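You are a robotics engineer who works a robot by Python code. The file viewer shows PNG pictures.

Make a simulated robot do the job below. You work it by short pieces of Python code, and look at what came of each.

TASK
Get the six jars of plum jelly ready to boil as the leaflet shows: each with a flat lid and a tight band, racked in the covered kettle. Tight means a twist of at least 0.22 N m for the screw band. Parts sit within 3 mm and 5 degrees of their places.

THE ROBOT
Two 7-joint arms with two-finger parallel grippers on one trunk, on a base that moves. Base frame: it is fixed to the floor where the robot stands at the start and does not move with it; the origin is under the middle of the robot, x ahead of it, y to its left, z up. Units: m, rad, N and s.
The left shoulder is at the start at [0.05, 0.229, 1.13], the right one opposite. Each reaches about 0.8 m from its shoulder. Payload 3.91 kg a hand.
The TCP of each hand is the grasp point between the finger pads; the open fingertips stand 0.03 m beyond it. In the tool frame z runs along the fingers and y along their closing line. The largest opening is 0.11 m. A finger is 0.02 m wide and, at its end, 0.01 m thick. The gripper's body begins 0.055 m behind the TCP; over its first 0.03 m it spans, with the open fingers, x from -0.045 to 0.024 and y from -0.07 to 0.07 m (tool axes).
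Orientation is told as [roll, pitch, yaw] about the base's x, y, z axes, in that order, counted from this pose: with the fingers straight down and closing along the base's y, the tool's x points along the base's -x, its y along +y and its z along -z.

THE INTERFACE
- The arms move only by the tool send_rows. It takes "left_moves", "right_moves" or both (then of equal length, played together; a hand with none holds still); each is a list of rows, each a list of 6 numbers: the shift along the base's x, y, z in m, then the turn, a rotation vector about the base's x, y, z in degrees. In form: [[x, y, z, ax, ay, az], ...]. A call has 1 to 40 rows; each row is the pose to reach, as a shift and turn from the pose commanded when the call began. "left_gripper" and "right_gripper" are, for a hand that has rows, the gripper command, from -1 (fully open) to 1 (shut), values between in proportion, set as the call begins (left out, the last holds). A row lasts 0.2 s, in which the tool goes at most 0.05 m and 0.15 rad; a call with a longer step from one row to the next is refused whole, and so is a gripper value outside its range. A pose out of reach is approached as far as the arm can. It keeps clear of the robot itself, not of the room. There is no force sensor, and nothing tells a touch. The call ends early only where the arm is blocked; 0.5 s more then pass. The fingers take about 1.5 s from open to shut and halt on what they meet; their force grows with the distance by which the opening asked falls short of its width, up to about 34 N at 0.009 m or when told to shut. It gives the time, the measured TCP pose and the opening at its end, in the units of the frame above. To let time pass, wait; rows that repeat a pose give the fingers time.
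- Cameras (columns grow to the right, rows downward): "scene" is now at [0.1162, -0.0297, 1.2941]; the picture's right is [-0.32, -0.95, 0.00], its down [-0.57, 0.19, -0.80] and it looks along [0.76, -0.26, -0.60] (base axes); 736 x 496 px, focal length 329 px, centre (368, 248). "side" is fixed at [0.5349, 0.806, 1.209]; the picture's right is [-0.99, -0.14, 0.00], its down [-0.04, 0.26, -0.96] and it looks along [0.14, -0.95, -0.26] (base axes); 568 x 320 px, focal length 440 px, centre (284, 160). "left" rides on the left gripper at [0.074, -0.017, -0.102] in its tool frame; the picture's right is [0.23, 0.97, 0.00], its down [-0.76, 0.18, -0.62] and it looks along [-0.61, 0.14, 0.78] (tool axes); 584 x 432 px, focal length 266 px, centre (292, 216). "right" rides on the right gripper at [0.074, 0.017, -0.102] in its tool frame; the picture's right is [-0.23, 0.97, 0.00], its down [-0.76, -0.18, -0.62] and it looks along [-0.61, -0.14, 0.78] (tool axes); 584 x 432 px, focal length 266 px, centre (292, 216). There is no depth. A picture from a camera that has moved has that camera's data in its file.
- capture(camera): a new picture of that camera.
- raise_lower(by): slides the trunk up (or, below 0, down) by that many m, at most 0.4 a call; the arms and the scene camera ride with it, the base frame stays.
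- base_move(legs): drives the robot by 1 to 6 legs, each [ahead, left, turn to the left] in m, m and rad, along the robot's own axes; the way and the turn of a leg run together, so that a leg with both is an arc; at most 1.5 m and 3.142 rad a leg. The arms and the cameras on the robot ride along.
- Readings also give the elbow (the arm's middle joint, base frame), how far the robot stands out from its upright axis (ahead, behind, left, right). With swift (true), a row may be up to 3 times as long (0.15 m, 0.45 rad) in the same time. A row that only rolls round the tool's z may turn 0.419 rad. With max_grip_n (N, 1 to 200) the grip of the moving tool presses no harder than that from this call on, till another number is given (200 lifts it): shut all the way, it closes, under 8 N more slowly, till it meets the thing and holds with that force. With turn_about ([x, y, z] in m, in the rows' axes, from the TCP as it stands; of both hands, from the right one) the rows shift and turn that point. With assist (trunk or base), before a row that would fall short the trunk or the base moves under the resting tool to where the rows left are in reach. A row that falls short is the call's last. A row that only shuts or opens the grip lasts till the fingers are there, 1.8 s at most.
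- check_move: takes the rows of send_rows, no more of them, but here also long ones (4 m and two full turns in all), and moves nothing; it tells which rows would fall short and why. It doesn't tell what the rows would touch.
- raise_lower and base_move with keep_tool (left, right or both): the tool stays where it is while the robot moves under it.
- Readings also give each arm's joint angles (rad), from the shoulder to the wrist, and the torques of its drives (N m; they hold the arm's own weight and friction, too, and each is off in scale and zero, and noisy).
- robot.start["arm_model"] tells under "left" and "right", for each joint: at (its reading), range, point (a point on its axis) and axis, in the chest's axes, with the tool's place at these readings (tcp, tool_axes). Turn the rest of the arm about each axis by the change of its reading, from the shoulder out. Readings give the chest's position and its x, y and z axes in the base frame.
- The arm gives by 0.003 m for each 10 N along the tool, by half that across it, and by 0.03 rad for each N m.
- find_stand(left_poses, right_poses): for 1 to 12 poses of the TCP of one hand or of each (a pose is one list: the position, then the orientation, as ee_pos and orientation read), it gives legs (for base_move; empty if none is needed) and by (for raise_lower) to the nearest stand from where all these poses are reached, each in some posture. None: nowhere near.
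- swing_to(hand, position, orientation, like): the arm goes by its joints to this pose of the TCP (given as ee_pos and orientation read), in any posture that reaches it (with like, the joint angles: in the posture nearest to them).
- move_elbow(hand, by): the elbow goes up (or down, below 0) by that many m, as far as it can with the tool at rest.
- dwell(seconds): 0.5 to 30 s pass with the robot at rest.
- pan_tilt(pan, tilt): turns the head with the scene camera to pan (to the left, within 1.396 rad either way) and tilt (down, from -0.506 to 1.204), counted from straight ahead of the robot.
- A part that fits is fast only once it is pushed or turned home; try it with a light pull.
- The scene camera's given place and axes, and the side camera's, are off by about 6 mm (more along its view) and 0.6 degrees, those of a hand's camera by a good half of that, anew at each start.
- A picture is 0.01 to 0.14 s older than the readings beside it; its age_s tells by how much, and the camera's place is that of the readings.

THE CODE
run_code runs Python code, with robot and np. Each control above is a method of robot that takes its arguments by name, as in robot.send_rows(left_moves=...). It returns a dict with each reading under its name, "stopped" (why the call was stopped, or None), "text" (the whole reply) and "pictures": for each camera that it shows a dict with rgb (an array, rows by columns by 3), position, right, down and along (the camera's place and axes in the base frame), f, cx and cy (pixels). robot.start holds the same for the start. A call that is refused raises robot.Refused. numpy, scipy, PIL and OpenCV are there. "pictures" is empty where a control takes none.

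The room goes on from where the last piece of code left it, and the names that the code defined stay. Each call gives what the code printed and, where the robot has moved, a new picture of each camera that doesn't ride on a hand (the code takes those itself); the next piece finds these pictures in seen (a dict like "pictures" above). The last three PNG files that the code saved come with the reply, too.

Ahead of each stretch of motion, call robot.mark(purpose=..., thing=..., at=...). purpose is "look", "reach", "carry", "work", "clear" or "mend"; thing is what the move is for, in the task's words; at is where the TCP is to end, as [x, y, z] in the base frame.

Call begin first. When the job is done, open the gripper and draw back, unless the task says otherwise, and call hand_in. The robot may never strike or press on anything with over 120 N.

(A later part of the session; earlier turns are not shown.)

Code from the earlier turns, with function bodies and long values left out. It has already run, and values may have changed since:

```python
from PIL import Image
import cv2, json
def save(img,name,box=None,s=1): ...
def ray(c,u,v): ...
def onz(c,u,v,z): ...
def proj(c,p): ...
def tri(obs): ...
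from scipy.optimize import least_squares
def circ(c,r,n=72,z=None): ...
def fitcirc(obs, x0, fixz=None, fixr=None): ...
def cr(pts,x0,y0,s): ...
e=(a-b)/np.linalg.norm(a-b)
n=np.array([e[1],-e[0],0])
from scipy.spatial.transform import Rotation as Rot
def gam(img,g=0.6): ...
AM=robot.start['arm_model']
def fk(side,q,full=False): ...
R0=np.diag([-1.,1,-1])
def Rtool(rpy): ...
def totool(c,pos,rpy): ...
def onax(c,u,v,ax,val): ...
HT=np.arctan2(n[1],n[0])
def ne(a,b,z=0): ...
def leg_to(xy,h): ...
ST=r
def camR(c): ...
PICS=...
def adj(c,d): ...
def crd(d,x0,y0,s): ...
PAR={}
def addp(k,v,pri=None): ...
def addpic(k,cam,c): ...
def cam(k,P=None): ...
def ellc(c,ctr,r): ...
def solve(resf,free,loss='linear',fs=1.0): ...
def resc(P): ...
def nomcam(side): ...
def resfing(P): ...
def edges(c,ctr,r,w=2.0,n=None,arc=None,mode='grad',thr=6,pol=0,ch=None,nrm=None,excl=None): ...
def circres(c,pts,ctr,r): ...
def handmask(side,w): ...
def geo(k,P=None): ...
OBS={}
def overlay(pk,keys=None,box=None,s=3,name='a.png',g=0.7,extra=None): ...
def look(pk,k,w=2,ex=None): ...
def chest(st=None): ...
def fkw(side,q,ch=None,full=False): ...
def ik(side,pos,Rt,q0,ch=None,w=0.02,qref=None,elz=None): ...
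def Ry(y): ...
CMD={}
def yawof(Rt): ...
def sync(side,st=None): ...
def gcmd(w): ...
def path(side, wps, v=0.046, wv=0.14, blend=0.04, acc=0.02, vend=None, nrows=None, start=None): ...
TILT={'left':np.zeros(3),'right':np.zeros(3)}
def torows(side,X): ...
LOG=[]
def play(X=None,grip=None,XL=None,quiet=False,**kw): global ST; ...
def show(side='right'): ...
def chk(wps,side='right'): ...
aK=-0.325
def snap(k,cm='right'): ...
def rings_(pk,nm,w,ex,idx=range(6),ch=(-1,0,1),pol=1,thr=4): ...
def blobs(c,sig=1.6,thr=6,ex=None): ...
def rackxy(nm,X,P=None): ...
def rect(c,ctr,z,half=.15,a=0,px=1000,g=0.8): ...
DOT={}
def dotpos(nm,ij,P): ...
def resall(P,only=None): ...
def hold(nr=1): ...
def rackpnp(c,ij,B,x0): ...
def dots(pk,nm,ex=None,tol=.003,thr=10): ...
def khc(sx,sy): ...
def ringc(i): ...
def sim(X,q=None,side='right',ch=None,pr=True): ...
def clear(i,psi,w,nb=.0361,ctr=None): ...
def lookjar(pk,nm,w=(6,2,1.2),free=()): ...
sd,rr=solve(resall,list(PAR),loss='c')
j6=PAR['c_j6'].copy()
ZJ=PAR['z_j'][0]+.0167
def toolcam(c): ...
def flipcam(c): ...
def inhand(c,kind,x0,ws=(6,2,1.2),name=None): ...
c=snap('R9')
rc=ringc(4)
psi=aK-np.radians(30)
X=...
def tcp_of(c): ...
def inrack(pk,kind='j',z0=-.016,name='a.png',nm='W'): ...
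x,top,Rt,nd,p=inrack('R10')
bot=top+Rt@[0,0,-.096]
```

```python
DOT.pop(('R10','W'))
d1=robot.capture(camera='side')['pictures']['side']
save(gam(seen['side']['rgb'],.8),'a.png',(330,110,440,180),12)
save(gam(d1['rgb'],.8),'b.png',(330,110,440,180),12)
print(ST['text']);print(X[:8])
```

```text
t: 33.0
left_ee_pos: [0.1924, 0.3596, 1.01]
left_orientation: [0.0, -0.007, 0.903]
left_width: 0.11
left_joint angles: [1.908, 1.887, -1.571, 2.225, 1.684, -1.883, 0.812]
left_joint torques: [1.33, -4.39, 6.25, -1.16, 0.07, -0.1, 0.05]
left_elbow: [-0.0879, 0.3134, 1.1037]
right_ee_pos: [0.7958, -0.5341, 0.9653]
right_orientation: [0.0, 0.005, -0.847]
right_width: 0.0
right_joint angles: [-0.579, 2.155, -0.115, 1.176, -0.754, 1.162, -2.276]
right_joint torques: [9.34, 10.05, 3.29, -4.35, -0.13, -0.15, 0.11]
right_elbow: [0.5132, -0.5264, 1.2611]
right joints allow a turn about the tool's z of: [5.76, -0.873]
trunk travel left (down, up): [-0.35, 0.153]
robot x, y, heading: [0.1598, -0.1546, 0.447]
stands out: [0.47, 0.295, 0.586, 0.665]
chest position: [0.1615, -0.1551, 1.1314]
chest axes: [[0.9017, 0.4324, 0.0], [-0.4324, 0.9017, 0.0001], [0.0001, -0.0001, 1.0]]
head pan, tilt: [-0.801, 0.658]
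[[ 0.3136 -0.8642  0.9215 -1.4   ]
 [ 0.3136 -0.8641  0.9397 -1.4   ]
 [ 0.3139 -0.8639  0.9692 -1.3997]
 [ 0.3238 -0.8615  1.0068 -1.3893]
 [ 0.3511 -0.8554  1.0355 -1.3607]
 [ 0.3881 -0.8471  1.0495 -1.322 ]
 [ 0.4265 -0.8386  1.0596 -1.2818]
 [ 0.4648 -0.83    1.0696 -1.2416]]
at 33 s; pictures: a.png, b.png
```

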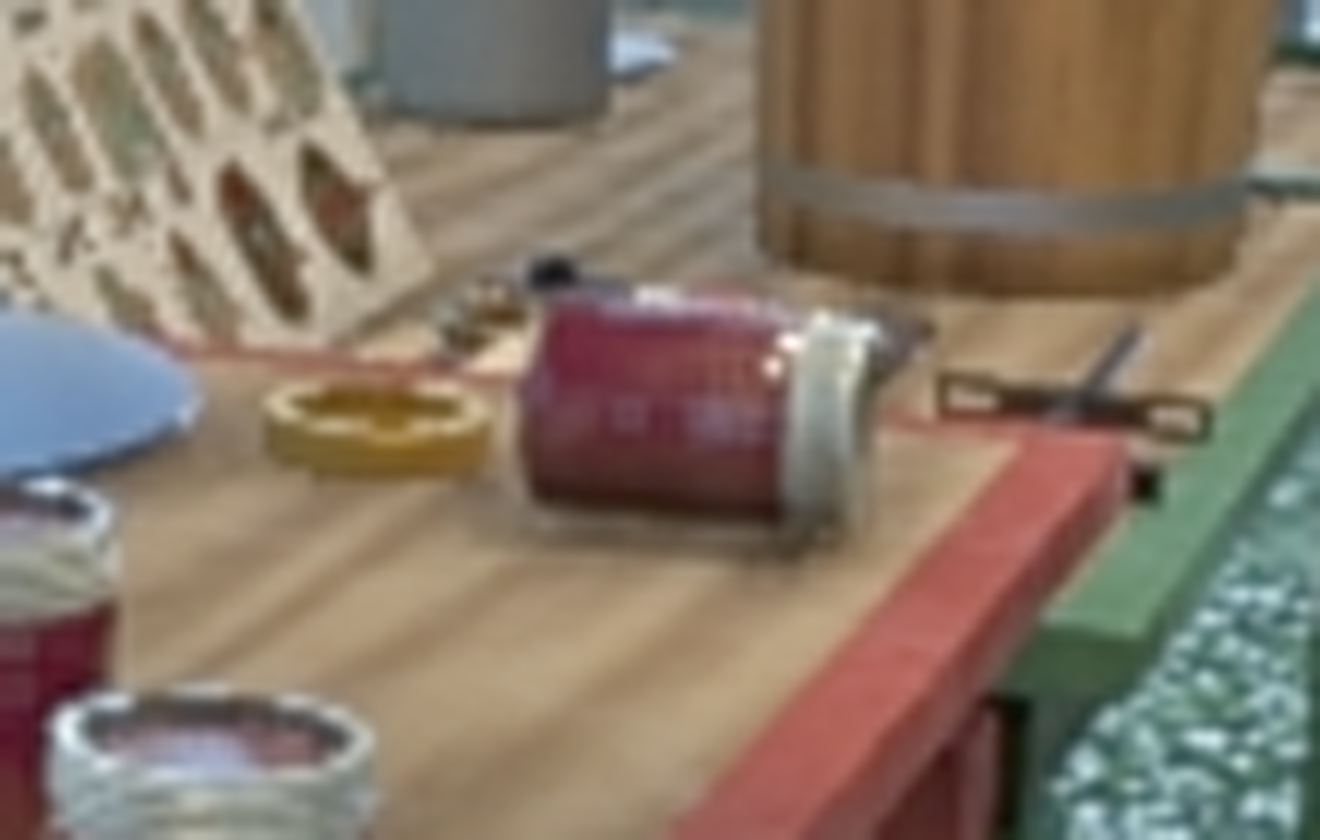

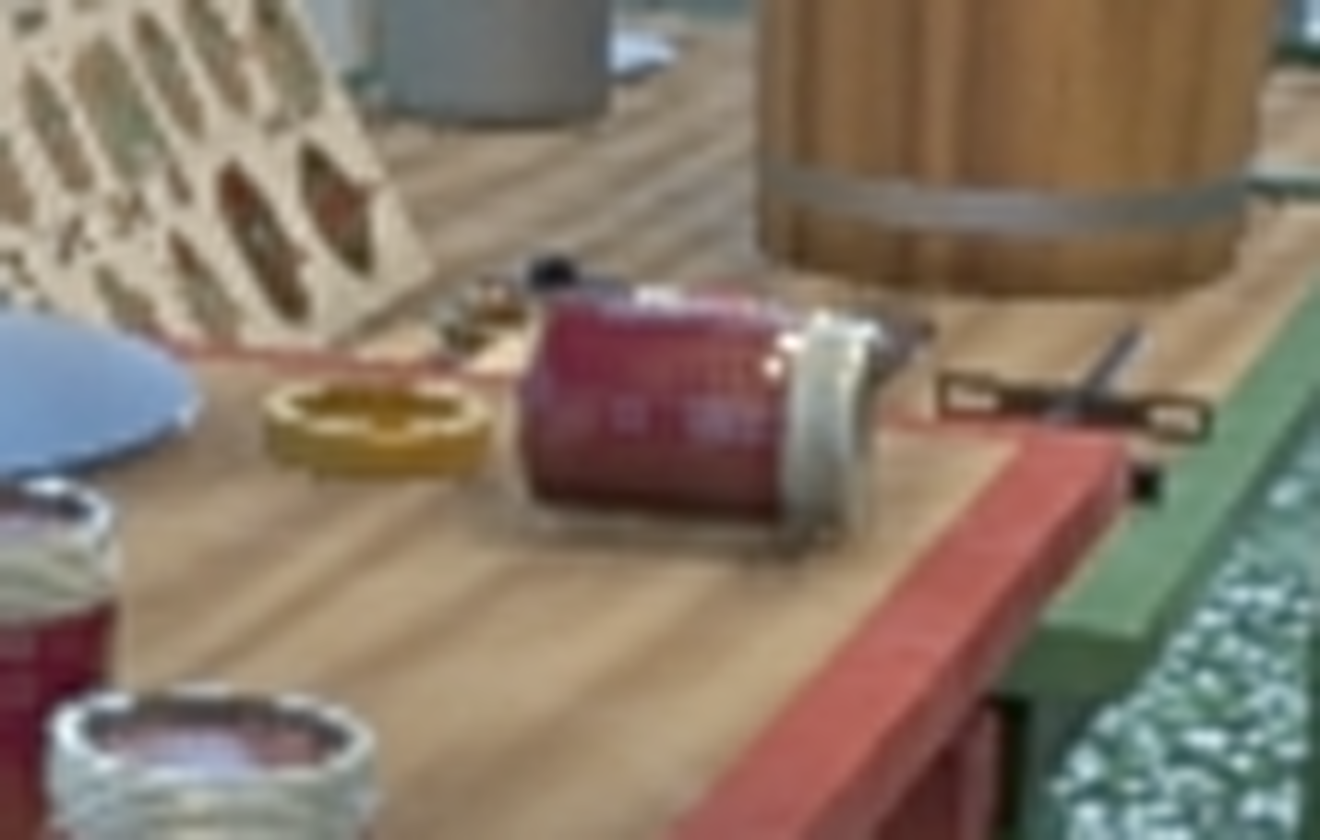

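```python
cD=adj(seen['side'],PAR['m_side'])
zc=.802+.0338
for nm,uv in dict(bottom=(540,405),mouth=(868,425),mid=(700,412)).items():
    p=onz(cD,330+uv[0]/12,110+uv[1]/12,zc);print(nm,p,round(p@n,3),round(p@e,3))
print('band',onz(cD,330+378/12,110+405/12,.8152),PAR['c_b6'])
for nm,(u,v) in dict(a=(122,333),b=(735,331)).items(): p=onz(cam('S'),u,v,.802);print(p,p@n)
```

```text
bottom [ 0.4256 -0.7815  0.8358] 0.653 -0.605
mouth [ 0.3303 -0.7674  0.8358] 0.558 -0.622
mid [ 0.3784 -0.7782  0.8358] 0.607 -0.617
band [ 0.471  -0.863   0.8152] [ 0.429  -0.8584]
[0.6388 0.2986 0.802 ] 0.5102157564435653
[ 0.2734 -0.7861  0.802 ] 0.5099049521619081
at 33 s; pictures: none, as the robot has not moved
```

```python
save(gam(cam('D5')['rgb'],.55),'a.png',(205,0,295,85),12)
save(gam(seen['side']['rgb'],.55),'b.png',(220,50,310,135),12)
save(gam(seen['scene']['rgb'],.55),'c.png',(405,100,505,215),10)
```

```text
at 33 s; pictures: a.png, b.png, c.png
```

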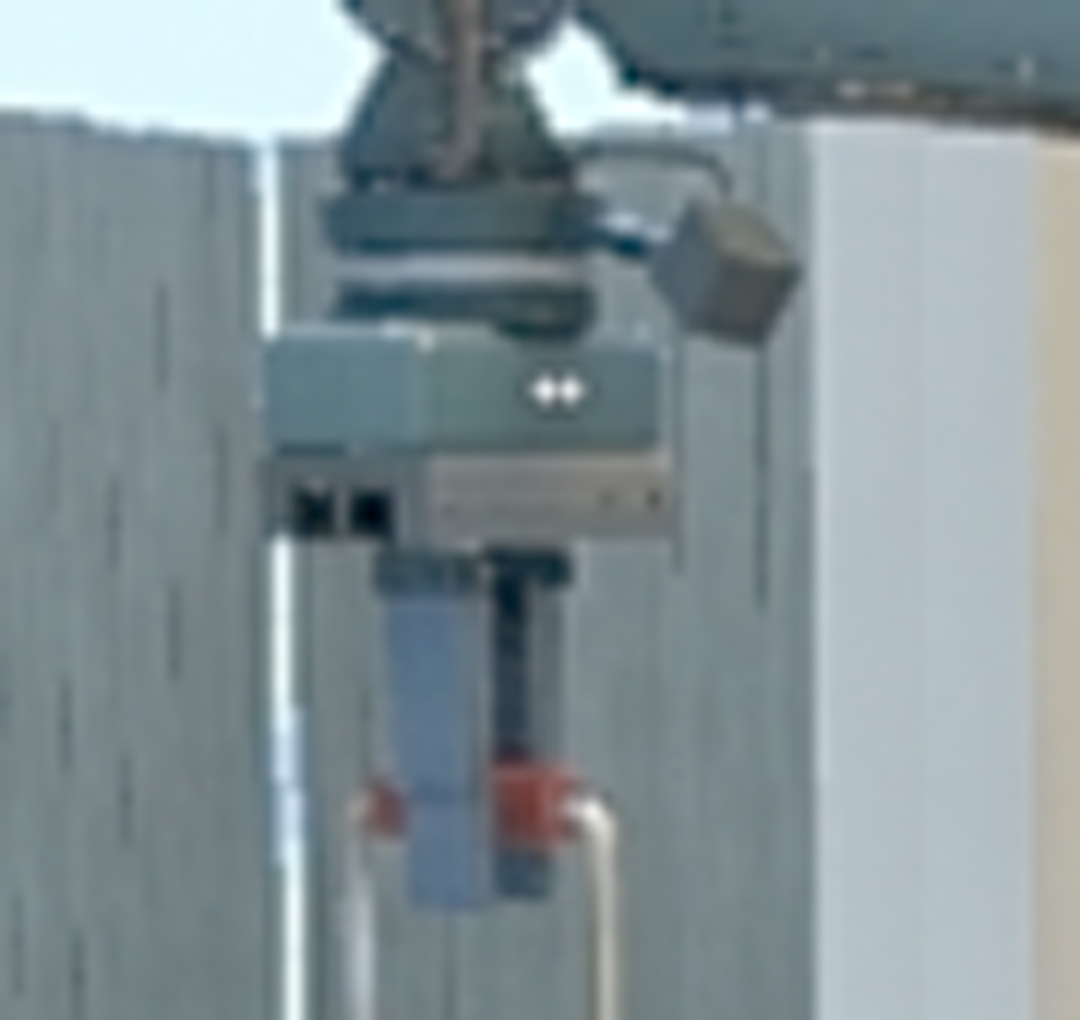

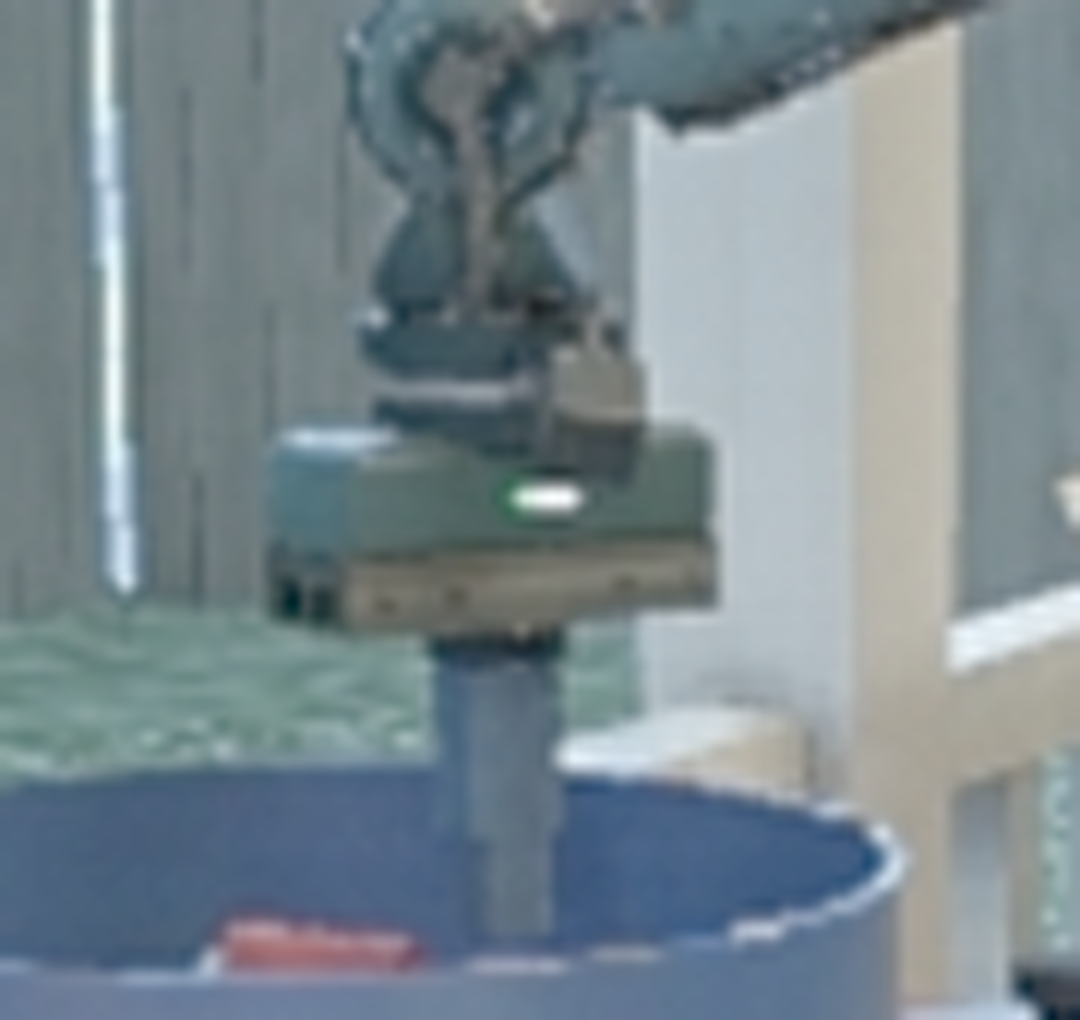

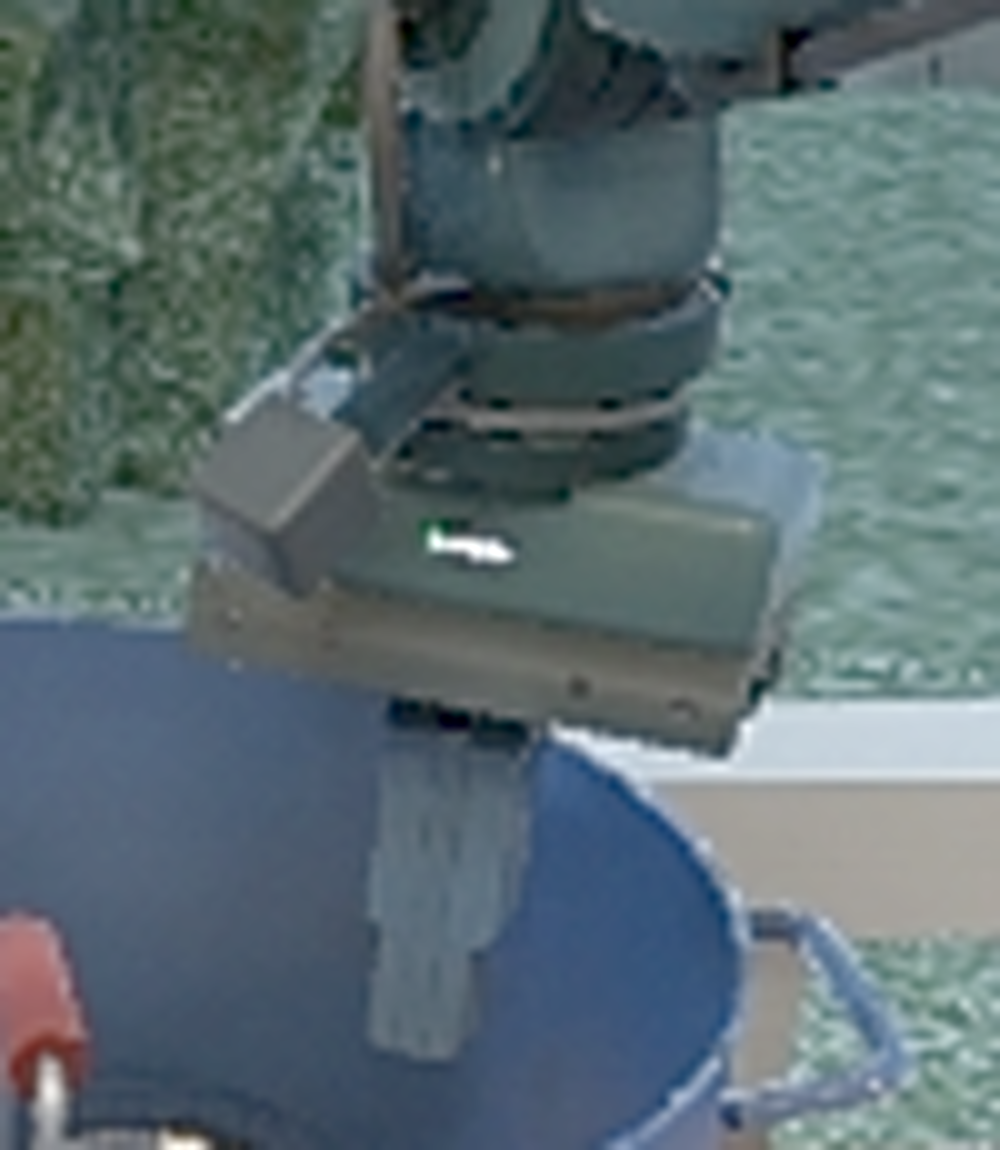

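```python
def pad6(w): w=np.array(w,float);return np.r_[w,np.zeros(6-len(w))]
def Rx6(x): return Rot.from_rotvec([x[4],x[5],0]).as_matrix()@Ry(x[3])
for s in CMD: CMD[s]['tilt']=np.zeros(2)
def cur(side='right'): c=CMD[side];return np.r_[c['p'],c['yaw'],c.get('tilt',np.zeros(2))]
def path(side,wps,v=0.046,wv=0.14,blend=0.04,acc=0.02,vend=None,nrows=None,start=None):
    st=cur(side) if start is None else pad6(start)
    W=np.array([st]+[pad6(w) for w in wps]);pts=[W[0]]
    bl=np.broadcast_to(blend,(max(len(W)-2,1),))
    for i in range(1,len(W)-1):
        la=np.linalg.norm(W[i,:3]-W[i-1,:3])+1e-9;lb=np.linalg.norm(W[i+1,:3]-W[i,:3])+1e-9
        a=W[i]+(W[i-1]-W[i])*min(bl[i-1]/la,.5 if i>1 else .9);b=W[i]+(W[i+1]-W[i])*min(bl[i-1]/lb,.5 if i<len(W)-2 else .9)
        pts+=list(np.linspace(pts[-1],a,40)[1:])
        for t in np.linspace(0,1,30)[1:]: pts.append((1-t)**2*a+2*t*(1-t)*W[i]+t*t*b)
    pts+=list(np.linspace(pts[-1],W[-1],60)[1:]);pts=np.array(pts);d=np.diff(pts,axis=0)
    RR=Rot.from_matrix([Rx6(p_) for p_ in pts]);da=(RR[1:]*RR[:-1].inv()).magnitude()
    ds=np.maximum(np.linalg.norm(d[:,:3],axis=1),da*v/wv)+1e-9;s=np.r_[0,np.cumsum(ds)];Ls=s[-1]
    ss=np.linspace(0,Ls,800);sm=(ss[1:]+ss[:-1])/2
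    vv=np.minimum(v,np.minimum(np.sqrt(2*acc*sm),np.sqrt(2*(vend or acc)*(Ls-sm))));tt=np.r_[0,np.cumsum(np.diff(ss)/vv)]
    N=nrows or int(np.ceil(tt[-1]));sk=np.interp(np.arange(1,N+1)/N*tt[-1],tt,ss)
    return np.stack([np.interp(sk,s,pts[:,j]) for j in range(6)],1)
def torows(side,X):
    c=CMD[side];rows=[];N=len(X)
    E0=Rot.from_matrix(c['R']@Rx6(cur(side)).T).as_rotvec()
    for i,x in enumerate(X):
        x=pad6(x);f=min(1,(i+1)/min(N,6));Rt=Rot.from_rotvec(E0*(1-f)+TILT[side]*f).as_matrix()@Rx6(x)
        rows.append([float(a) for a in np.r_[x[:3]-c['p'],np.degrees(Rot.from_matrix(Rt@c['R'].T).as_rotvec())]])
    return rows,Rt
def play(X=None,grip=None,XL=None,quiet=False,**kw):
    global ST
    a=dict(kw);fin={}
    for side,Y in(('right',X),('left',XL)):
        if Y is None: continue
        a[side+'_moves'],Rt=torows(side,Y);y=pad6(Y[-1]);fin[side]=dict(p=y[:3].copy(),R=Rt,yaw=y[3],tilt=y[4:].copy())
    if grip is not None: a['right_gripper']=grip
    ST=robot.send_rows(**a);LOG.append((ST,fin))
    if ST['stopped']:
        print('STOPPED',ST['stopped']);print(ST['text'])
        raise RuntimeError('stopped: CMD needs sync')
    CMD.update(fin)
    if not quiet: show()
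    return ST
def show(side='right'):
    c=CMD[side];p=np.array(ST[side+'_ee_pos']);p2,_=fkw(side,np.array(ST[side+'_joint angles']))
    er=Rot.from_matrix(Rtool(ST[side+'_orientation'])@Rx6(cur(side)).T).as_rotvec()
    print('t',ST['t'],'p',p,'err mm',np.round((p-c['p'])*1e3,1),np.round((p2-c['p'])*1e3,1),'rot',np.round(er,3),'w',ST[side+'_width'],'\n   q',np.array(ST[side+'_joint angles']),'tq',np.array(ST[side+'_joint torques']),'elb',np.array(ST[side+'_elbow']))
def hold(nr=1): return np.tile(cur(),(nr,1))
def sim(X,q=None,side='right',ch=None,pr=True):
    q=np.array(ST[side+'_joint angles']) if q is None else q;worst=0;ez=9
    for x in X:
        x=pad6(x);q,er,el=ik(side,x[:3],Rx6(x),q,ch);worst=max(worst,er);ez=min(ez,el[2])
    if pr: print('q',q,'err',round(worst,4),'min elbow z',round(ez,3),'elb',el)
    return q
def chk(wps,side='right'):
    rows,_=torows(side,[pad6(w) for w in wps]);r=robot.check_move(**{side+'_moves':rows});print(r['text'])
ja=-.15;A=np.array([np.cos(ja),np.sin(ja),0]);ax=np.array([np.sin(ja),-np.cos(ja)])  # +angle about ax tips the fingers toward A
G=np.array([.330,-.767,zc])+A*.036
for al in(45,55):
    a_=np.radians(al);d=np.array([0,0,-np.cos(a_)])+A*np.sin(a_);print(al,Rx6(np.r_[0,0,0,ja-np.pi,ax*a_])[:,2],d)
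    X=path('right',[[*cur()[:2],1.05,cur()[3]],[.55,-.72,1.04,-2.2,*(ax*a_*.5)],[*(G-d*.05+[0,0,.05]),ja-np.pi,*(ax*a_)],[*G,ja-np.pi,*(ax*a_)]],blend=[.04,.1,.03])
    print(len(X));q=sim(X);chk(X[::2])
```

```text
45 [ 0.6992 -0.1057 -0.7071] [ 0.6992 -0.1057 -0.7071]
24
q [ 2.9471  2.5456 -0.7133  1.3561 -2.6094  1.9871 -1.4804] err 0.0728 min elbow z 0.89 elb [ 0.3287 -0.5339  0.8898]
every row is in reach
55 [ 0.81   -0.1224 -0.5736] [ 0.81   -0.1224 -0.5736]
24
q [ 2.9471  2.5456 -0.6117  1.2975 -2.4915  1.9871 -1.5342] err 0.0693 min elbow z 0.889 elb [ 0.3269 -0.5333  0.8892]
every row is in reach
at 33 s; pictures: scene, side
```

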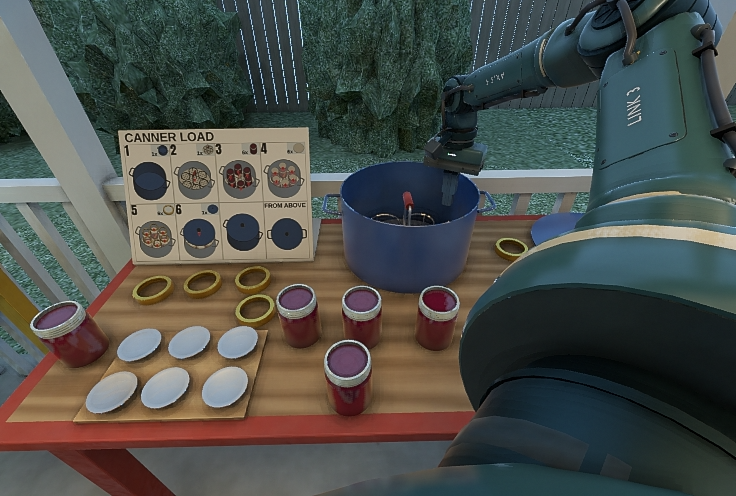

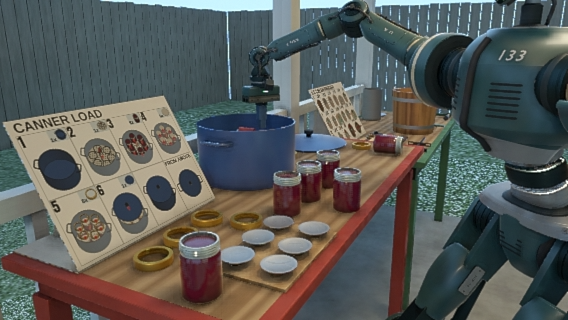

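```python
rng=np.random.default_rng(0)
def postures(x,ch=None,side='right',N=60):
    lo,hi=np.array(AM[side]['range']).T;out=[]
    for k in range(N):
        q0=rng.uniform(lo+.2,hi-.2);q,er,el=ik(side,x[:3],Rx6(x),q0,ch,w=.002)
        T,Ro=fkw(side,q,ch)
        if er<.001 and Rot.from_matrix(Ro@Rx6(x).T).magnitude()<.01: out.append((round(el[2],3),np.round(q,2),round(np.minimum(q-lo,hi-q).min(),2),np.round(el[:2],2)))
    for o in sorted(out,key=lambda o:-o[0]):
        if o[1][5]>0: print(o)
a_=np.radians(45);x=np.r_[G,ja-np.pi,ax*a_];postures(x)
print('final');postures(np.r_[.46,-.68,.865,ja-np.pi,-ax*a_],N=40)
```

```text
(np.float64(1.227), array([ 1.12,  2.55, -2.47,  1.62,  0.75,  0.62, -2.39]), np.float64(0.02), array([ 0.18, -0.61]))
(np.float64(1.227), array([ 1.12,  2.55, -2.47,  1.62,  0.75,  0.62, -2.39]), np.float64(0.02), array([ 0.18, -0.61]))
(np.float64(1.227), array([ 1.12,  2.55, -2.47,  1.62,  0.75,  0.62, -2.39]), np.float64(0.02), array([ 0.18, -0.61]))
(np.float64(1.227), array([ 1.12,  2.55, -2.47,  1.62,  0.75,  0.62, -2.39]), np.float64(0.02), array([ 0.18, -0.61]))
(np.float64(1.227), array([ 1.12,  2.55, -2.47,  1.62,  0.75,  0.62, -2.39]), np.float64(0.02), array([ 0.18, -0.61]))
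(np.float64(1.227), array([ 1.12,  2.55, -2.47,  1.62,  0.75,  0.62, -2.39]), np.float64(0.02), array([ 0.18, -0.61]))
(np.float64(1.227), array([ 1.12,  2.55, -2.47,  1.62,  0.75,  0.62, -2.39]), np.float64(0.02), array([ 0.18, -0.61]))
(np.float64(1.171), array([ 0.15,  1.74, -2.55,  1.62,  1.83,  1.5 , -2.67]), np.float64(0.02), array([ 0.42, -0.63]))
(np.float64(1.155), array([ 2.94,  1.45,  0.87,  1.62,  1.9 ,  1.58, -2.65]), np.float64(0.02), array([ 0.43, -0.62]))
(np.float64(1.145), array([ 2.62,  1.48,  1.15,  1.62,  1.94,  1.62, -2.64]), np.float64(0.35), array([ 0.44, -0.62]))
(np.float64(1.136), array([-0.96,  1.66, -1.6 ,  1.62,  1.98,  1.65, -2.62]), np.float64(0.19), array([ 0.44, -0.62]))
(np.float64(1.128), array([ 1.84,  1.48,  1.86,  1.62,  2.01,  1.68, -2.61]), np.float64(0.32), array([ 0.45, -0.62]))
(np.float64(1.122), array([ 1.58,  1.47,  2.09,  1.62,  2.04,  1.71, -2.6 ]), np.float64(0.3), array([ 0.45, -0.61]))
(np.float64(1.117), array([ 1.44,  1.46,  2.21,  1.62,  2.06,  1.72, -2.59]), np.float64(0.28), array([ 0.45, -0.61]))
(np.float64(1.112), array([ 1.31,  1.45,  2.32,  1.62,  2.08,  1.74, -2.58]), np.float64(0.25), array([ 0.46, -0.61]))
(np.float64(0.993), array([-1.11,  0.07,  1.46,  1.62, -1.39,  1.02, -1.01]), np.float64(0.04), array([ 0.08, -0.5 ]))
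(np.float64(0.983), array([-1.07,  0.07,  1.49,  1.62, -1.43,  1.07, -1.  ]), np.float64(0.08), array([ 0.08, -0.49]))
(np.float64(0.972), array([-1.03,  0.07,  1.53,  1.62, -1.47,  1.11, -1.  ]), np.float64(0.12), array([ 0.09, -0.49]))
(np.float64(0.962), array([-0.99,  0.06,  1.57,  1.62, -1.51,  1.15, -0.99]), np.float64(0.16), array([ 0.09, -0.49]))
(np.float64(0.907), array([-0.74,  0.09,  1.8 ,  1.62, -1.75,  1.41, -1.01]), np.float64(0.41), array([ 0.14, -0.47]))
(np.float64(0.889), array([-0.63,  0.12,  1.89,  1.62, -1.85,  1.52, -1.04]), np.float64(0.49), array([ 0.16, -0.47]))
(np.float64(0.865), array([-0.44,  0.2 ,  2.06,  1.62, -2.05,  1.71, -1.11]), np.float64(0.29), array([ 0.22, -0.47]))
(np.float64(0.863), array([-0.43,  0.21,  2.08,  1.62, -2.07,  1.73, -1.12]), np.float64(0.28), array([ 0.22, -0.47]))
(np.float64(0.857), array([-0.16,  0.4 ,  2.31,  1.62, -2.43,  1.99, -1.34]), np.float64(0.02), array([ 0.31, -0.49]))
final
(np.float64(1.246), array([-0.5 ,  2.08, -1.06,  1.47, -0.49,  1.21, -0.41]), np.float64(0.49), array([ 0.49, -0.56]))
(np.float64(1.244), array([-0.23,  2.02, -1.14,  1.47, -0.68,  1.29, -0.29]), np.float64(0.55), array([ 0.46, -0.58]))
(np.float64(1.242), array([-0.68,  2.13, -1.03,  1.47, -0.33,  1.17, -0.52]), np.float64(0.43), array([ 0.52, -0.54]))
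(np.float64(1.238), array([-0.76,  2.16, -1.02,  1.47, -0.25,  1.15, -0.58]), np.float64(0.39), array([ 0.53, -0.53]))
(np.float64(1.236), array([ 0.03,  1.97, -1.25,  1.47, -0.83,  1.37, -0.2 ]), np.float64(0.59), array([ 0.43, -0.6 ]))
(np.float64(1.235), array([ 0.04,  1.97, -1.26,  1.47, -0.84,  1.37, -0.2 ]), np.float64(0.59), array([ 0.43, -0.6 ]))
(np.float64(1.226), array([ 0.25,  1.95, -1.36,  1.47, -0.94,  1.44, -0.14]), np.float64(0.57), array([ 0.42, -0.61]))
(np.float64(1.216), array([ 0.45,  1.94, -1.46,  1.47, -1.02,  1.5 , -0.1 ]), np.float64(0.5), array([ 0.4 , -0.62]))
(np.float64(1.189), array([ 0.88,  1.94, -1.68,  1.47, -1.2 ,  1.65, -0.03]), np.float64(0.36), array([ 0.37, -0.64]))
(np.float64(1.187), array([ 0.91,  1.94, -1.7 ,  1.47, -1.21,  1.66, -0.02]), np.float64(0.35), array([ 0.37, -0.64]))
(np.float64(1.182), array([ 0.97,  1.94, -1.73,  1.47, -1.23,  1.68, -0.02]), np.float64(0.33), array([ 0.36, -0.64]))
(np.float64(1.173), array([ 1.09,  1.95, -1.79,  1.47, -1.28,  1.72, -0.  ]), np.float64(0.29), array([ 0.35, -0.64]))
(np.float64(1.171), array([ 1.8 ,  0.76,  2.07,  1.47,  0.42,  1.19, -1.05]), np.float64(0.49), array([ 0.59, -0.45]))
(np.float64(1.164), array([ 1.19,  1.96, -1.84,  1.47, -1.32,  1.76,  0.01]), np.float64(0.25), array([ 0.35, -0.65]))
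(np.float64(1.155), array([ 1.28,  1.97, -1.88,  1.47, -1.36,  1.8 ,  0.02]), np.float64(0.21), array([ 0.34, -0.65]))
(np.float64(1.142), array([ 1.66,  0.7 ,  2.03,  1.47,  0.6 ,  1.25, -1.17]), np.float64(0.53), array([ 0.6 , -0.44]))
(np.float64(1.081), array([ 1.39,  0.61,  1.93,  1.47,  0.9 ,  1.41, -1.35]), np.float64(0.59), array([ 0.6 , -0.41]))
(np.float64(1.027), array([ 1.17,  0.55,  1.83,  1.47,  1.13,  1.59, -1.46]), np.float64(0.42), array([ 0.59, -0.4 ]))
(np.float64(1.02), array([ 1.14,  0.54,  1.82,  1.47,  1.15,  1.61, -1.47]), np.float64(0.4), array([ 0.59, -0.4 ]))
(np.float64(0.951), array([ 0.82,  0.5 ,  1.65,  1.47,  1.45,  1.89, -1.55]), np.float64(0.12), array([ 0.55, -0.41]))
at 33 s; pictures: none, as the robot has not moved
```

```python
def stand(nn,ee,hd,z=1.131): return ne(nn,ee,z),Rot.from_euler('z',HT+np.radians(hd)).as_matrix()
for sd_ in((.33,-.12,15),(.33,-.06,12),(.335,-.08,20)):
    ch=stand(*sd_);sh=ch[0]+ch[1]@[.05,-.229,0];print(sd_,'shoulder',round(sh@n,3),round(sh@e,3),'ring reach',[round(np.linalg.norm(np.r_[ringc(i),1.29]-sh),3) for i in range(6)])
    lo,hi=np.array(AM['right']['range']).T
    for elz in(1.28,1.24,1.2,1.16,1.12):
        q,er,el=ik('right',x[:3],Rx6(x),np.array([.5,2.3,-1.8,1.8,-.3,.8,-1.3]),ch,w=.002,elz=elz);print('  ',q,round(er,4),el)
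```

```text
(0.33, -0.12, 15) shoulder 0.438 -0.328 ring reach [np.float64(0.62), np.float64(0.57), np.float64(0.488), np.float64(0.459), np.float64(0.519), np.float64(0.597)]
   [ 0.6888  2.2282 -2.0924  2.0517  1.2088  0.5545 -2.982 ] 0.0001 [ 0.1748 -0.6986  1.2603]
   [ 0.9472  2.3334 -2.162   2.0518  0.8888  0.3767 -2.7563] 0.0 [ 0.125  -0.6751  1.24  ]
   [ 1.2216  2.4746 -2.1888  2.0518  0.0271  0.2562 -2.0084] 0.0 [ 0.0743 -0.6408  1.2   ]
   [ 1.3464  2.5456 -2.1835  2.0516 -0.4941  0.2863 -1.5437] 0.0001 [ 0.055  -0.6225  1.1748]
   [ 1.3477  2.5456 -2.1837  2.0512 -0.4976  0.2867 -1.5406] 0.0002 [ 0.0549 -0.6225  1.1745]
(0.33, -0.06, 12) shoulder 0.427 -0.274 ring reach [np.float64(0.614), np.float64(0.558), np.float64(0.478), np.float64(0.458), np.float64(0.525), np.float64(0.599)]
   [ 0.2148  2.0725 -1.8149  1.8442  1.2844  0.8254 -2.8471] 0.0 [ 0.252  -0.6708  1.259 ]
   [ 0.8053  2.1955 -2.0522  1.844   0.8142  0.5246 -2.5734] 0.0 [ 0.1609 -0.6408  1.24  ]
   [ 1.1681  2.3283 -2.1224  1.844   0.1133  0.3977 -2.0184] 0.0 [ 0.1023 -0.609   1.2   ]
   [ 1.3937  2.4297 -2.1267  1.8441 -0.4761  0.4343 -1.5334] 0.0 [ 0.0717 -0.5838  1.16  ]
   [ 1.574   2.5159 -2.1076  1.8441 -0.855   0.5407 -1.2463] 0.0 [ 0.0549 -0.5618  1.12  ]
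(0.335, -0.08, 20) shoulder 0.46 -0.278 ring reach [np.float64(0.584), np.float64(0.53), np.float64(0.449), np.float64(0.428), np.float64(0.493), np.float64(0.567)]
   [ 0.5643  2.1671 -2.224   1.8682  1.2157  0.8375 -2.8791] 0.0 [ 0.2577 -0.678   1.2605]
   [ 0.9833  2.3899 -2.2737  1.868   0.7032  0.5396 -2.5547] 0.0 [ 0.1661 -0.6377  1.24  ]
   [ 1.2265  2.5456 -2.2359  1.868   0.0792  0.4404 -2.0546] 0.0 [ 0.1149 -0.6031  1.203 ]
   [ 1.2275  2.5456 -2.236   1.8674  0.0772  0.4405 -2.053 ] 0.0002 [ 0.1148 -0.6031  1.2028]
   [ 1.2286  2.5456 -2.2361  1.8669  0.0753  0.4406 -2.0514] 0.0003 [ 0.1147 -0.6031  1.2025]
at 33 s; pictures: none, as the robot has not moved
```

```python
robot.mark(purpose='mend',thing='fallen jar',at=[float(G[0]),float(G[1]),float(G[2])])
p=cur();play(path('right',[[p[0],p[1],1.03,p[3]],[p[0]-.06,p[1]-.03,1.07,p[3]-.35]],blend=.03))
def drive(nn,ee,hd):
    global ST
    p0,Rc0=chest();lg=leg_to(ne(nn,ee),HT+np.radians(hd));r=robot.base_move(legs=[lg]);ST=r
    p1,Rc1=chest();dR=Rc1@Rc0.T;dh=np.arctan2(dR[1,0],dR[0,0])
    for s,c in CMD.items():
        c['p']=p1+dR@(c['p']-p0);c['R']=dR@c['R'];c['yaw']+=dh;c['tilt']=dR[:2,:2]@c['tilt']
    print(r['stopped'],r['robot x, y, heading'],'n,e',round(p1@n,3),round(p1@e,3),p1[2]);show()
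drive(.33,-.07,14)
ST=robot.pan_tilt(pan=-0.42,tilt=0.66)
```

```text
t 34.5 p [ 0.7359 -0.5634  1.069 ] err mm [-1.3  0.9 -1. ] [-0.3 -0.9  0.9] rot [ 0.002 -0.005  0.004] w 0.0 
   q [-0.096  2.278 -0.449  1.34  -0.723  1.307 -1.981] tq [ 5.66 12.31  3.86 -5.05 -0.05  0.04  0.02] elb [ 0.4434 -0.5385  1.321 ]
None [0.2924, -0.1673, -0.09] n,e 0.328 -0.069 1.1298
t 36.7 p [ 0.5759 -0.8169  1.0697] err mm [-0.  -1.6  0.9] [-0.2 -0.6  0.7] rot [ 0.001 -0.003  0.005] w 0.0 
   q [-0.099  2.278 -0.447  1.339 -0.723  1.307 -1.983] tq [ 5.85 12.31  3.68 -4.63 -0.07 -0.07  0.08] elb [ 0.3362 -0.6474  1.3226]
at 38 s; pictures: scene, side
```

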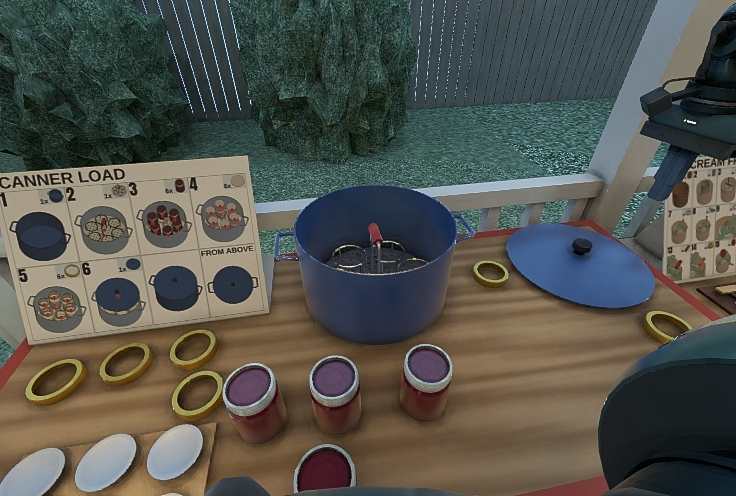

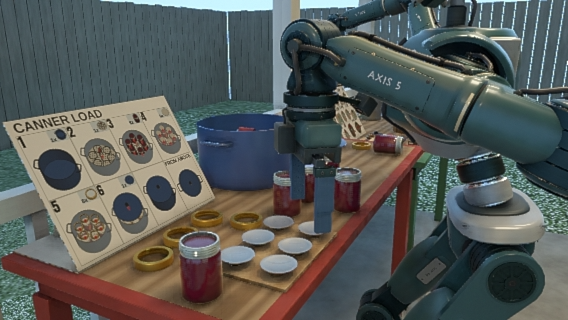

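```python
addpic('S6','scene',seen['scene']);Dleft=seen['side']
a_=np.radians(38);d=np.array([0,0,-np.cos(a_)])+A*np.sin(a_)
pre=G-d*.075+[0,0,.02]
X=path('right',[[.42,-.80,1.0,-2.6,*(ax*a_*.6)],[*pre,ja-np.pi,*(ax*a_)]],blend=.1)
print(len(X));q=sim(X);chk(list(X)+[[*G,ja-np.pi,*(ax*a_)]])
play(X,grip=gcmd(.10))
snap('R11')
def cyl(m,A_,s,r):
    B_=np.cross([0,0,1],A_);B_/=np.linalg.norm(B_);C_=np.cross(A_,B_);t=np.linspace(0,2*np.pi,60)
    return m+A_*s+r*(np.outer(np.cos(t),B_)+np.outer(np.sin(t),C_))
M=np.array([.330,-.767,zc])
overlay('R11',s=2,extra=[cyl(M,A,0,.0318),cyl(M,A,.017,.032),cyl(M,A,.094,.0337)])
```

```text
15
q [ 0.7985  2.5456 -1.9242  1.9732  0.1512  0.5299 -1.9405] err 0.0 min elbow z 1.297 elb [ 0.1218 -0.5754  1.2965]
every row is in reach
t 41.4 p [ 0.3209 -0.7658  0.9157] err mm [ 1.  -0.3  0.8] [-0.3 -0.4  0.2] rot [-0.004 -0.001  0.003] w 0.1 
   q [ 0.855  2.562 -1.923  1.972  0.038  0.525 -1.852] tq [-5.45  7.25  3.5  -2.57  0.16  0.22  0.04] elb [ 0.1082 -0.574   1.2881]
at 41 s; pictures: scene, side, a.png
```

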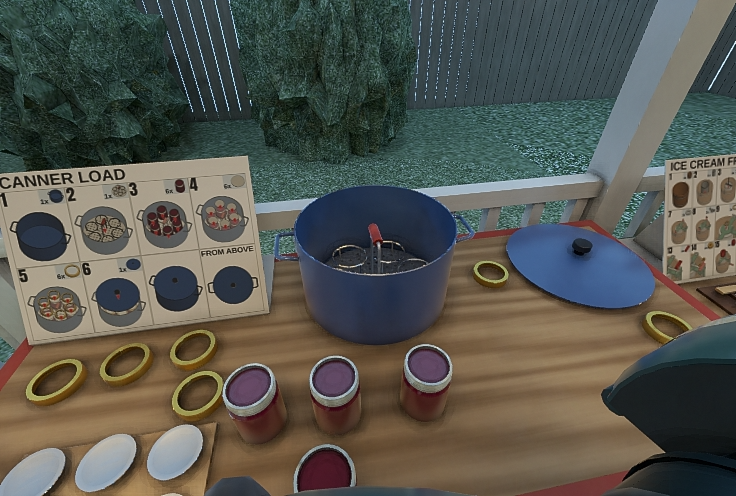

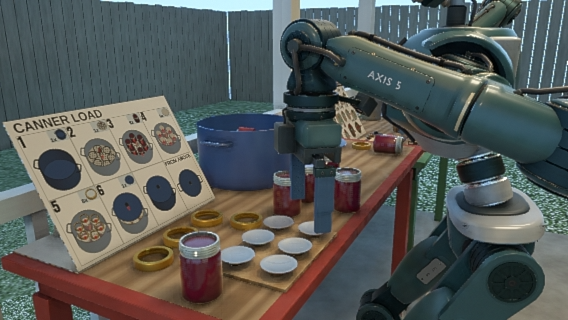

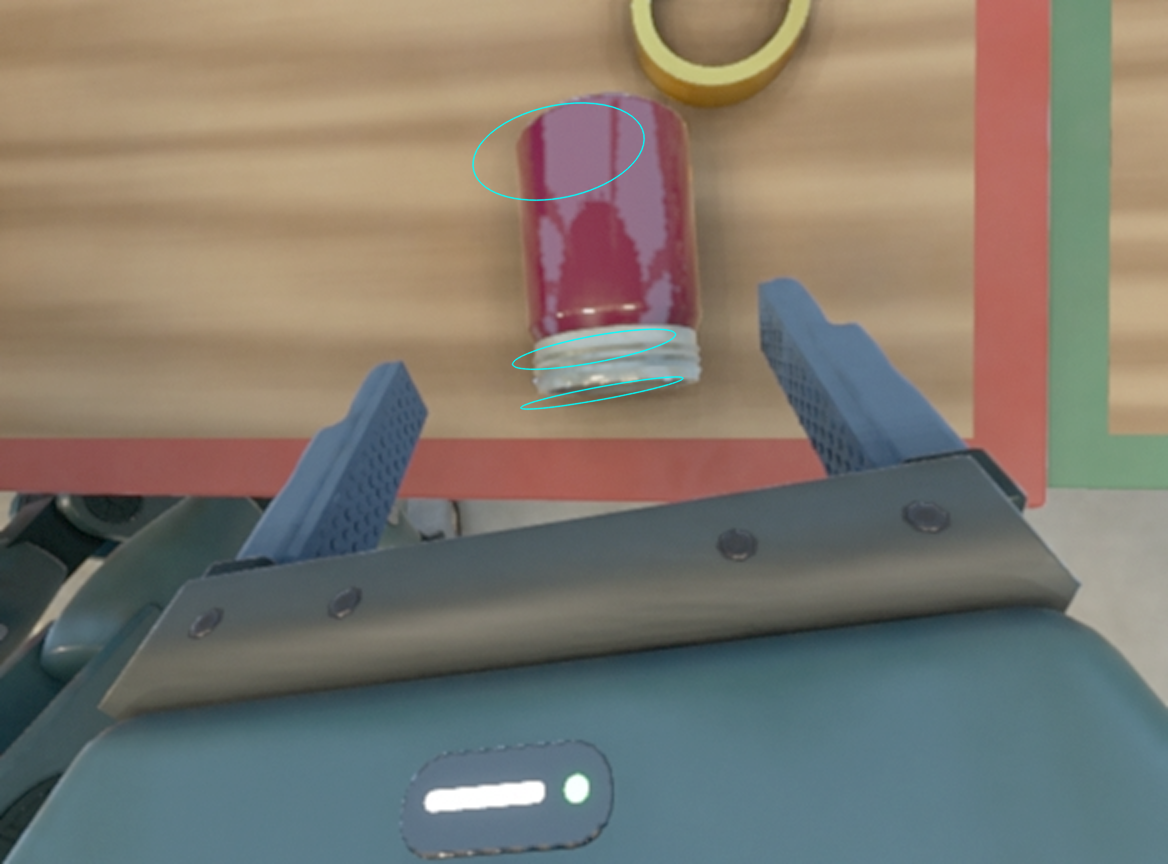

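```python
c=cam('R11')
sil=cr([(518,160),(522,230),(529,310),(691,145),(696,220),(701,305)],0,0,2)
def rs(x):
    A_=np.array([np.cos(x[2]),np.sin(x[2]),0]);m=np.array([x[0],x[1],zc]);out=[]
    for uv in sil:
        o,d=ray(c,*uv);nn=np.cross(d,A_);nn/=np.linalg.norm(nn);out.append(abs((m-o)@nn)-x[3])
    for uv in cr([(537,388),(700,378)],0,0,2): out.append((onz(c,*uv,zc)-m)@A_)
    return np.array(out)
s=least_squares(rs,[.335,-.775,-.27,.034]);print(s.x,s.fun*1e3)
ja=s.x[2];A=np.array([np.cos(ja),np.sin(ja),0]);ax=np.array([np.sin(ja),-np.cos(ja)]);M=np.r_[s.x[:2],zc]
overlay('R11',box=(220,20,400,220),s=5,extra=[cyl(M,A,0,.0318),cyl(M,A,.017,.032),cyl(M,A,.093,.0337)])
PAR['c_b6old']=PAR['c_b6'].copy()
for k in list(OBS):
    if k[1]=='b6' or k[1]==('b6','bi'): OBS[(k[0],('b6old','b' if k[1]=='b6' else 'bi'))]=OBS.pop(k)
PAR['c_b6']=onz(cam('S6'),667,323,.8152)[:2];print(PAR['c_b6'])
```

```text
[ 0.3319 -0.7744 -0.2675  0.0332] [ 0.186   0.3029 -0.4887 -0.1046  0.0729  0.0315  0.3676 -0.3676]
[ 0.4776 -0.8663]
at 41 s; pictures: a.png
```

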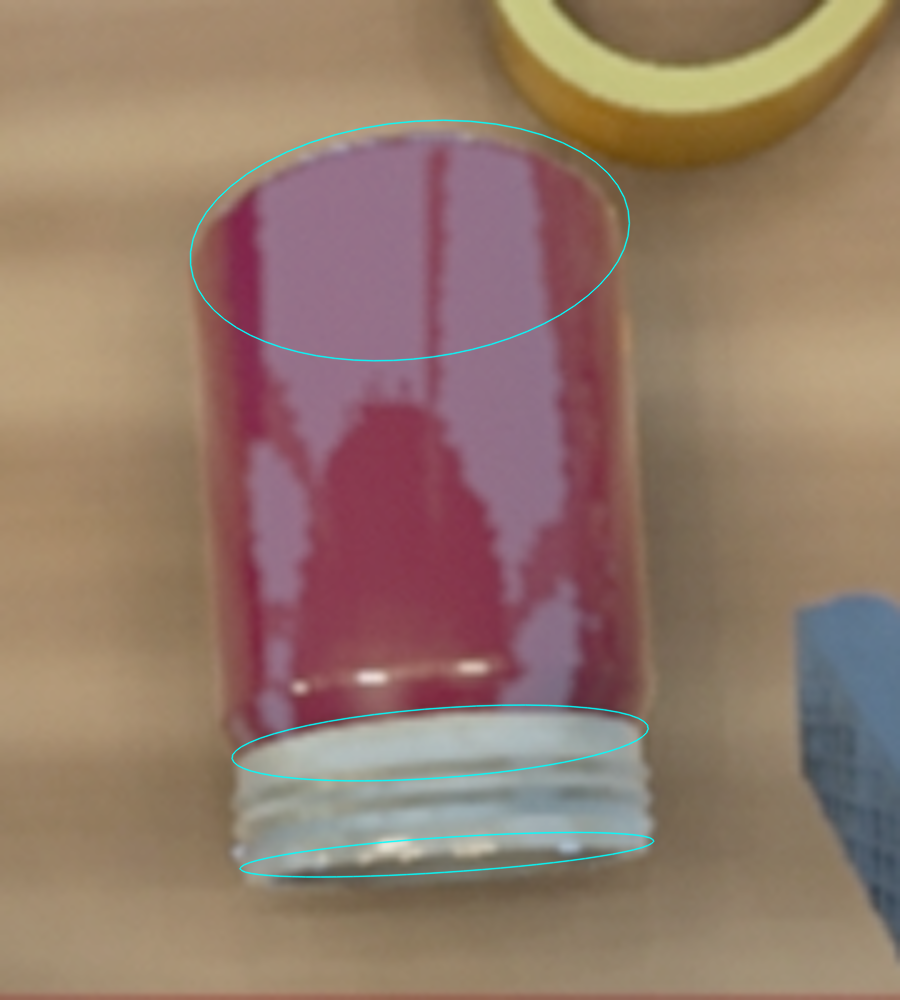

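```python
d=np.array([0,0,-np.cos(a_)])+A*np.sin(a_);G=M+A*.040+[0,0,.001]
X=path('right',[[*(G-d*.05),ja-np.pi,*(ax*a_)],[*G,ja-np.pi,*(ax*a_)]],v=.025,acc=.01,blend=.02);sim(X)
play(X,grip=gcmd(.09))
play(hold(1),grip=1)
c1=snap('R12')
g=cur();g[2]+=.02
play(np.r_[path('right',[g],v=.01,acc=.006),np.tile(g,(3,1))])
c2=snap('R13')
Image.fromarray(cv2.resize(np.concatenate([c1['rgb'][0:300,150:440],c2['rgb'][0:300,150:440]],1),None,fx=2.5,fy=2.5,interpolation=cv2.INTER_CUBIC)).save('a.png')
```

```text
q [ 1.0095  2.3089 -2.032   1.9112  0.1323  0.2391 -1.8594] err 0.0 min elbow z 1.227 elb [ 0.1281 -0.6281  1.2268]
t 43.2 p [ 0.3725 -0.7871  0.837 ] err mm [ 2.  -2.1  0.2] [ 0.6 -1.4  0.2] rot [-0.01   0.001  0.003] w 0.0896 
   q [ 1.026  2.313 -2.033  1.911  0.075  0.23  -1.815] tq [-3.94  5.75  3.72 -1.68  0.02 -0.02  0.01] elb [ 0.1263 -0.6268  1.2233]
t 44.3 p [ 0.371  -0.7877  0.8364] err mm [ 0.5 -2.7 -0.4] [ 0.8 -2.2  0.1] rot [-0.003 -0.003  0.006] w 0.0679 
   q [ 1.03   2.311 -2.035  1.902  0.075  0.244 -1.813] tq [-5.31  6.44  4.22 -1.79  0.04 -0.25  0.08] elb [ 0.1251 -0.6276  1.2205]
t 45.8 p [ 0.3704 -0.7869  0.8572] err mm [-0.1 -1.9  0.4] [-0.3  0.2 -0. ] rot [-0.002 -0.     0.006] w 0.0679 
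   q [ 0.958  2.351 -1.969  1.941  0.075  0.262 -1.782] tq [-3.39  7.12  4.99 -1.85  0.24  0.15  0.05] elb [ 0.1265 -0.6194  1.242 ]
at 46 s; pictures: scene, side, a.png
```

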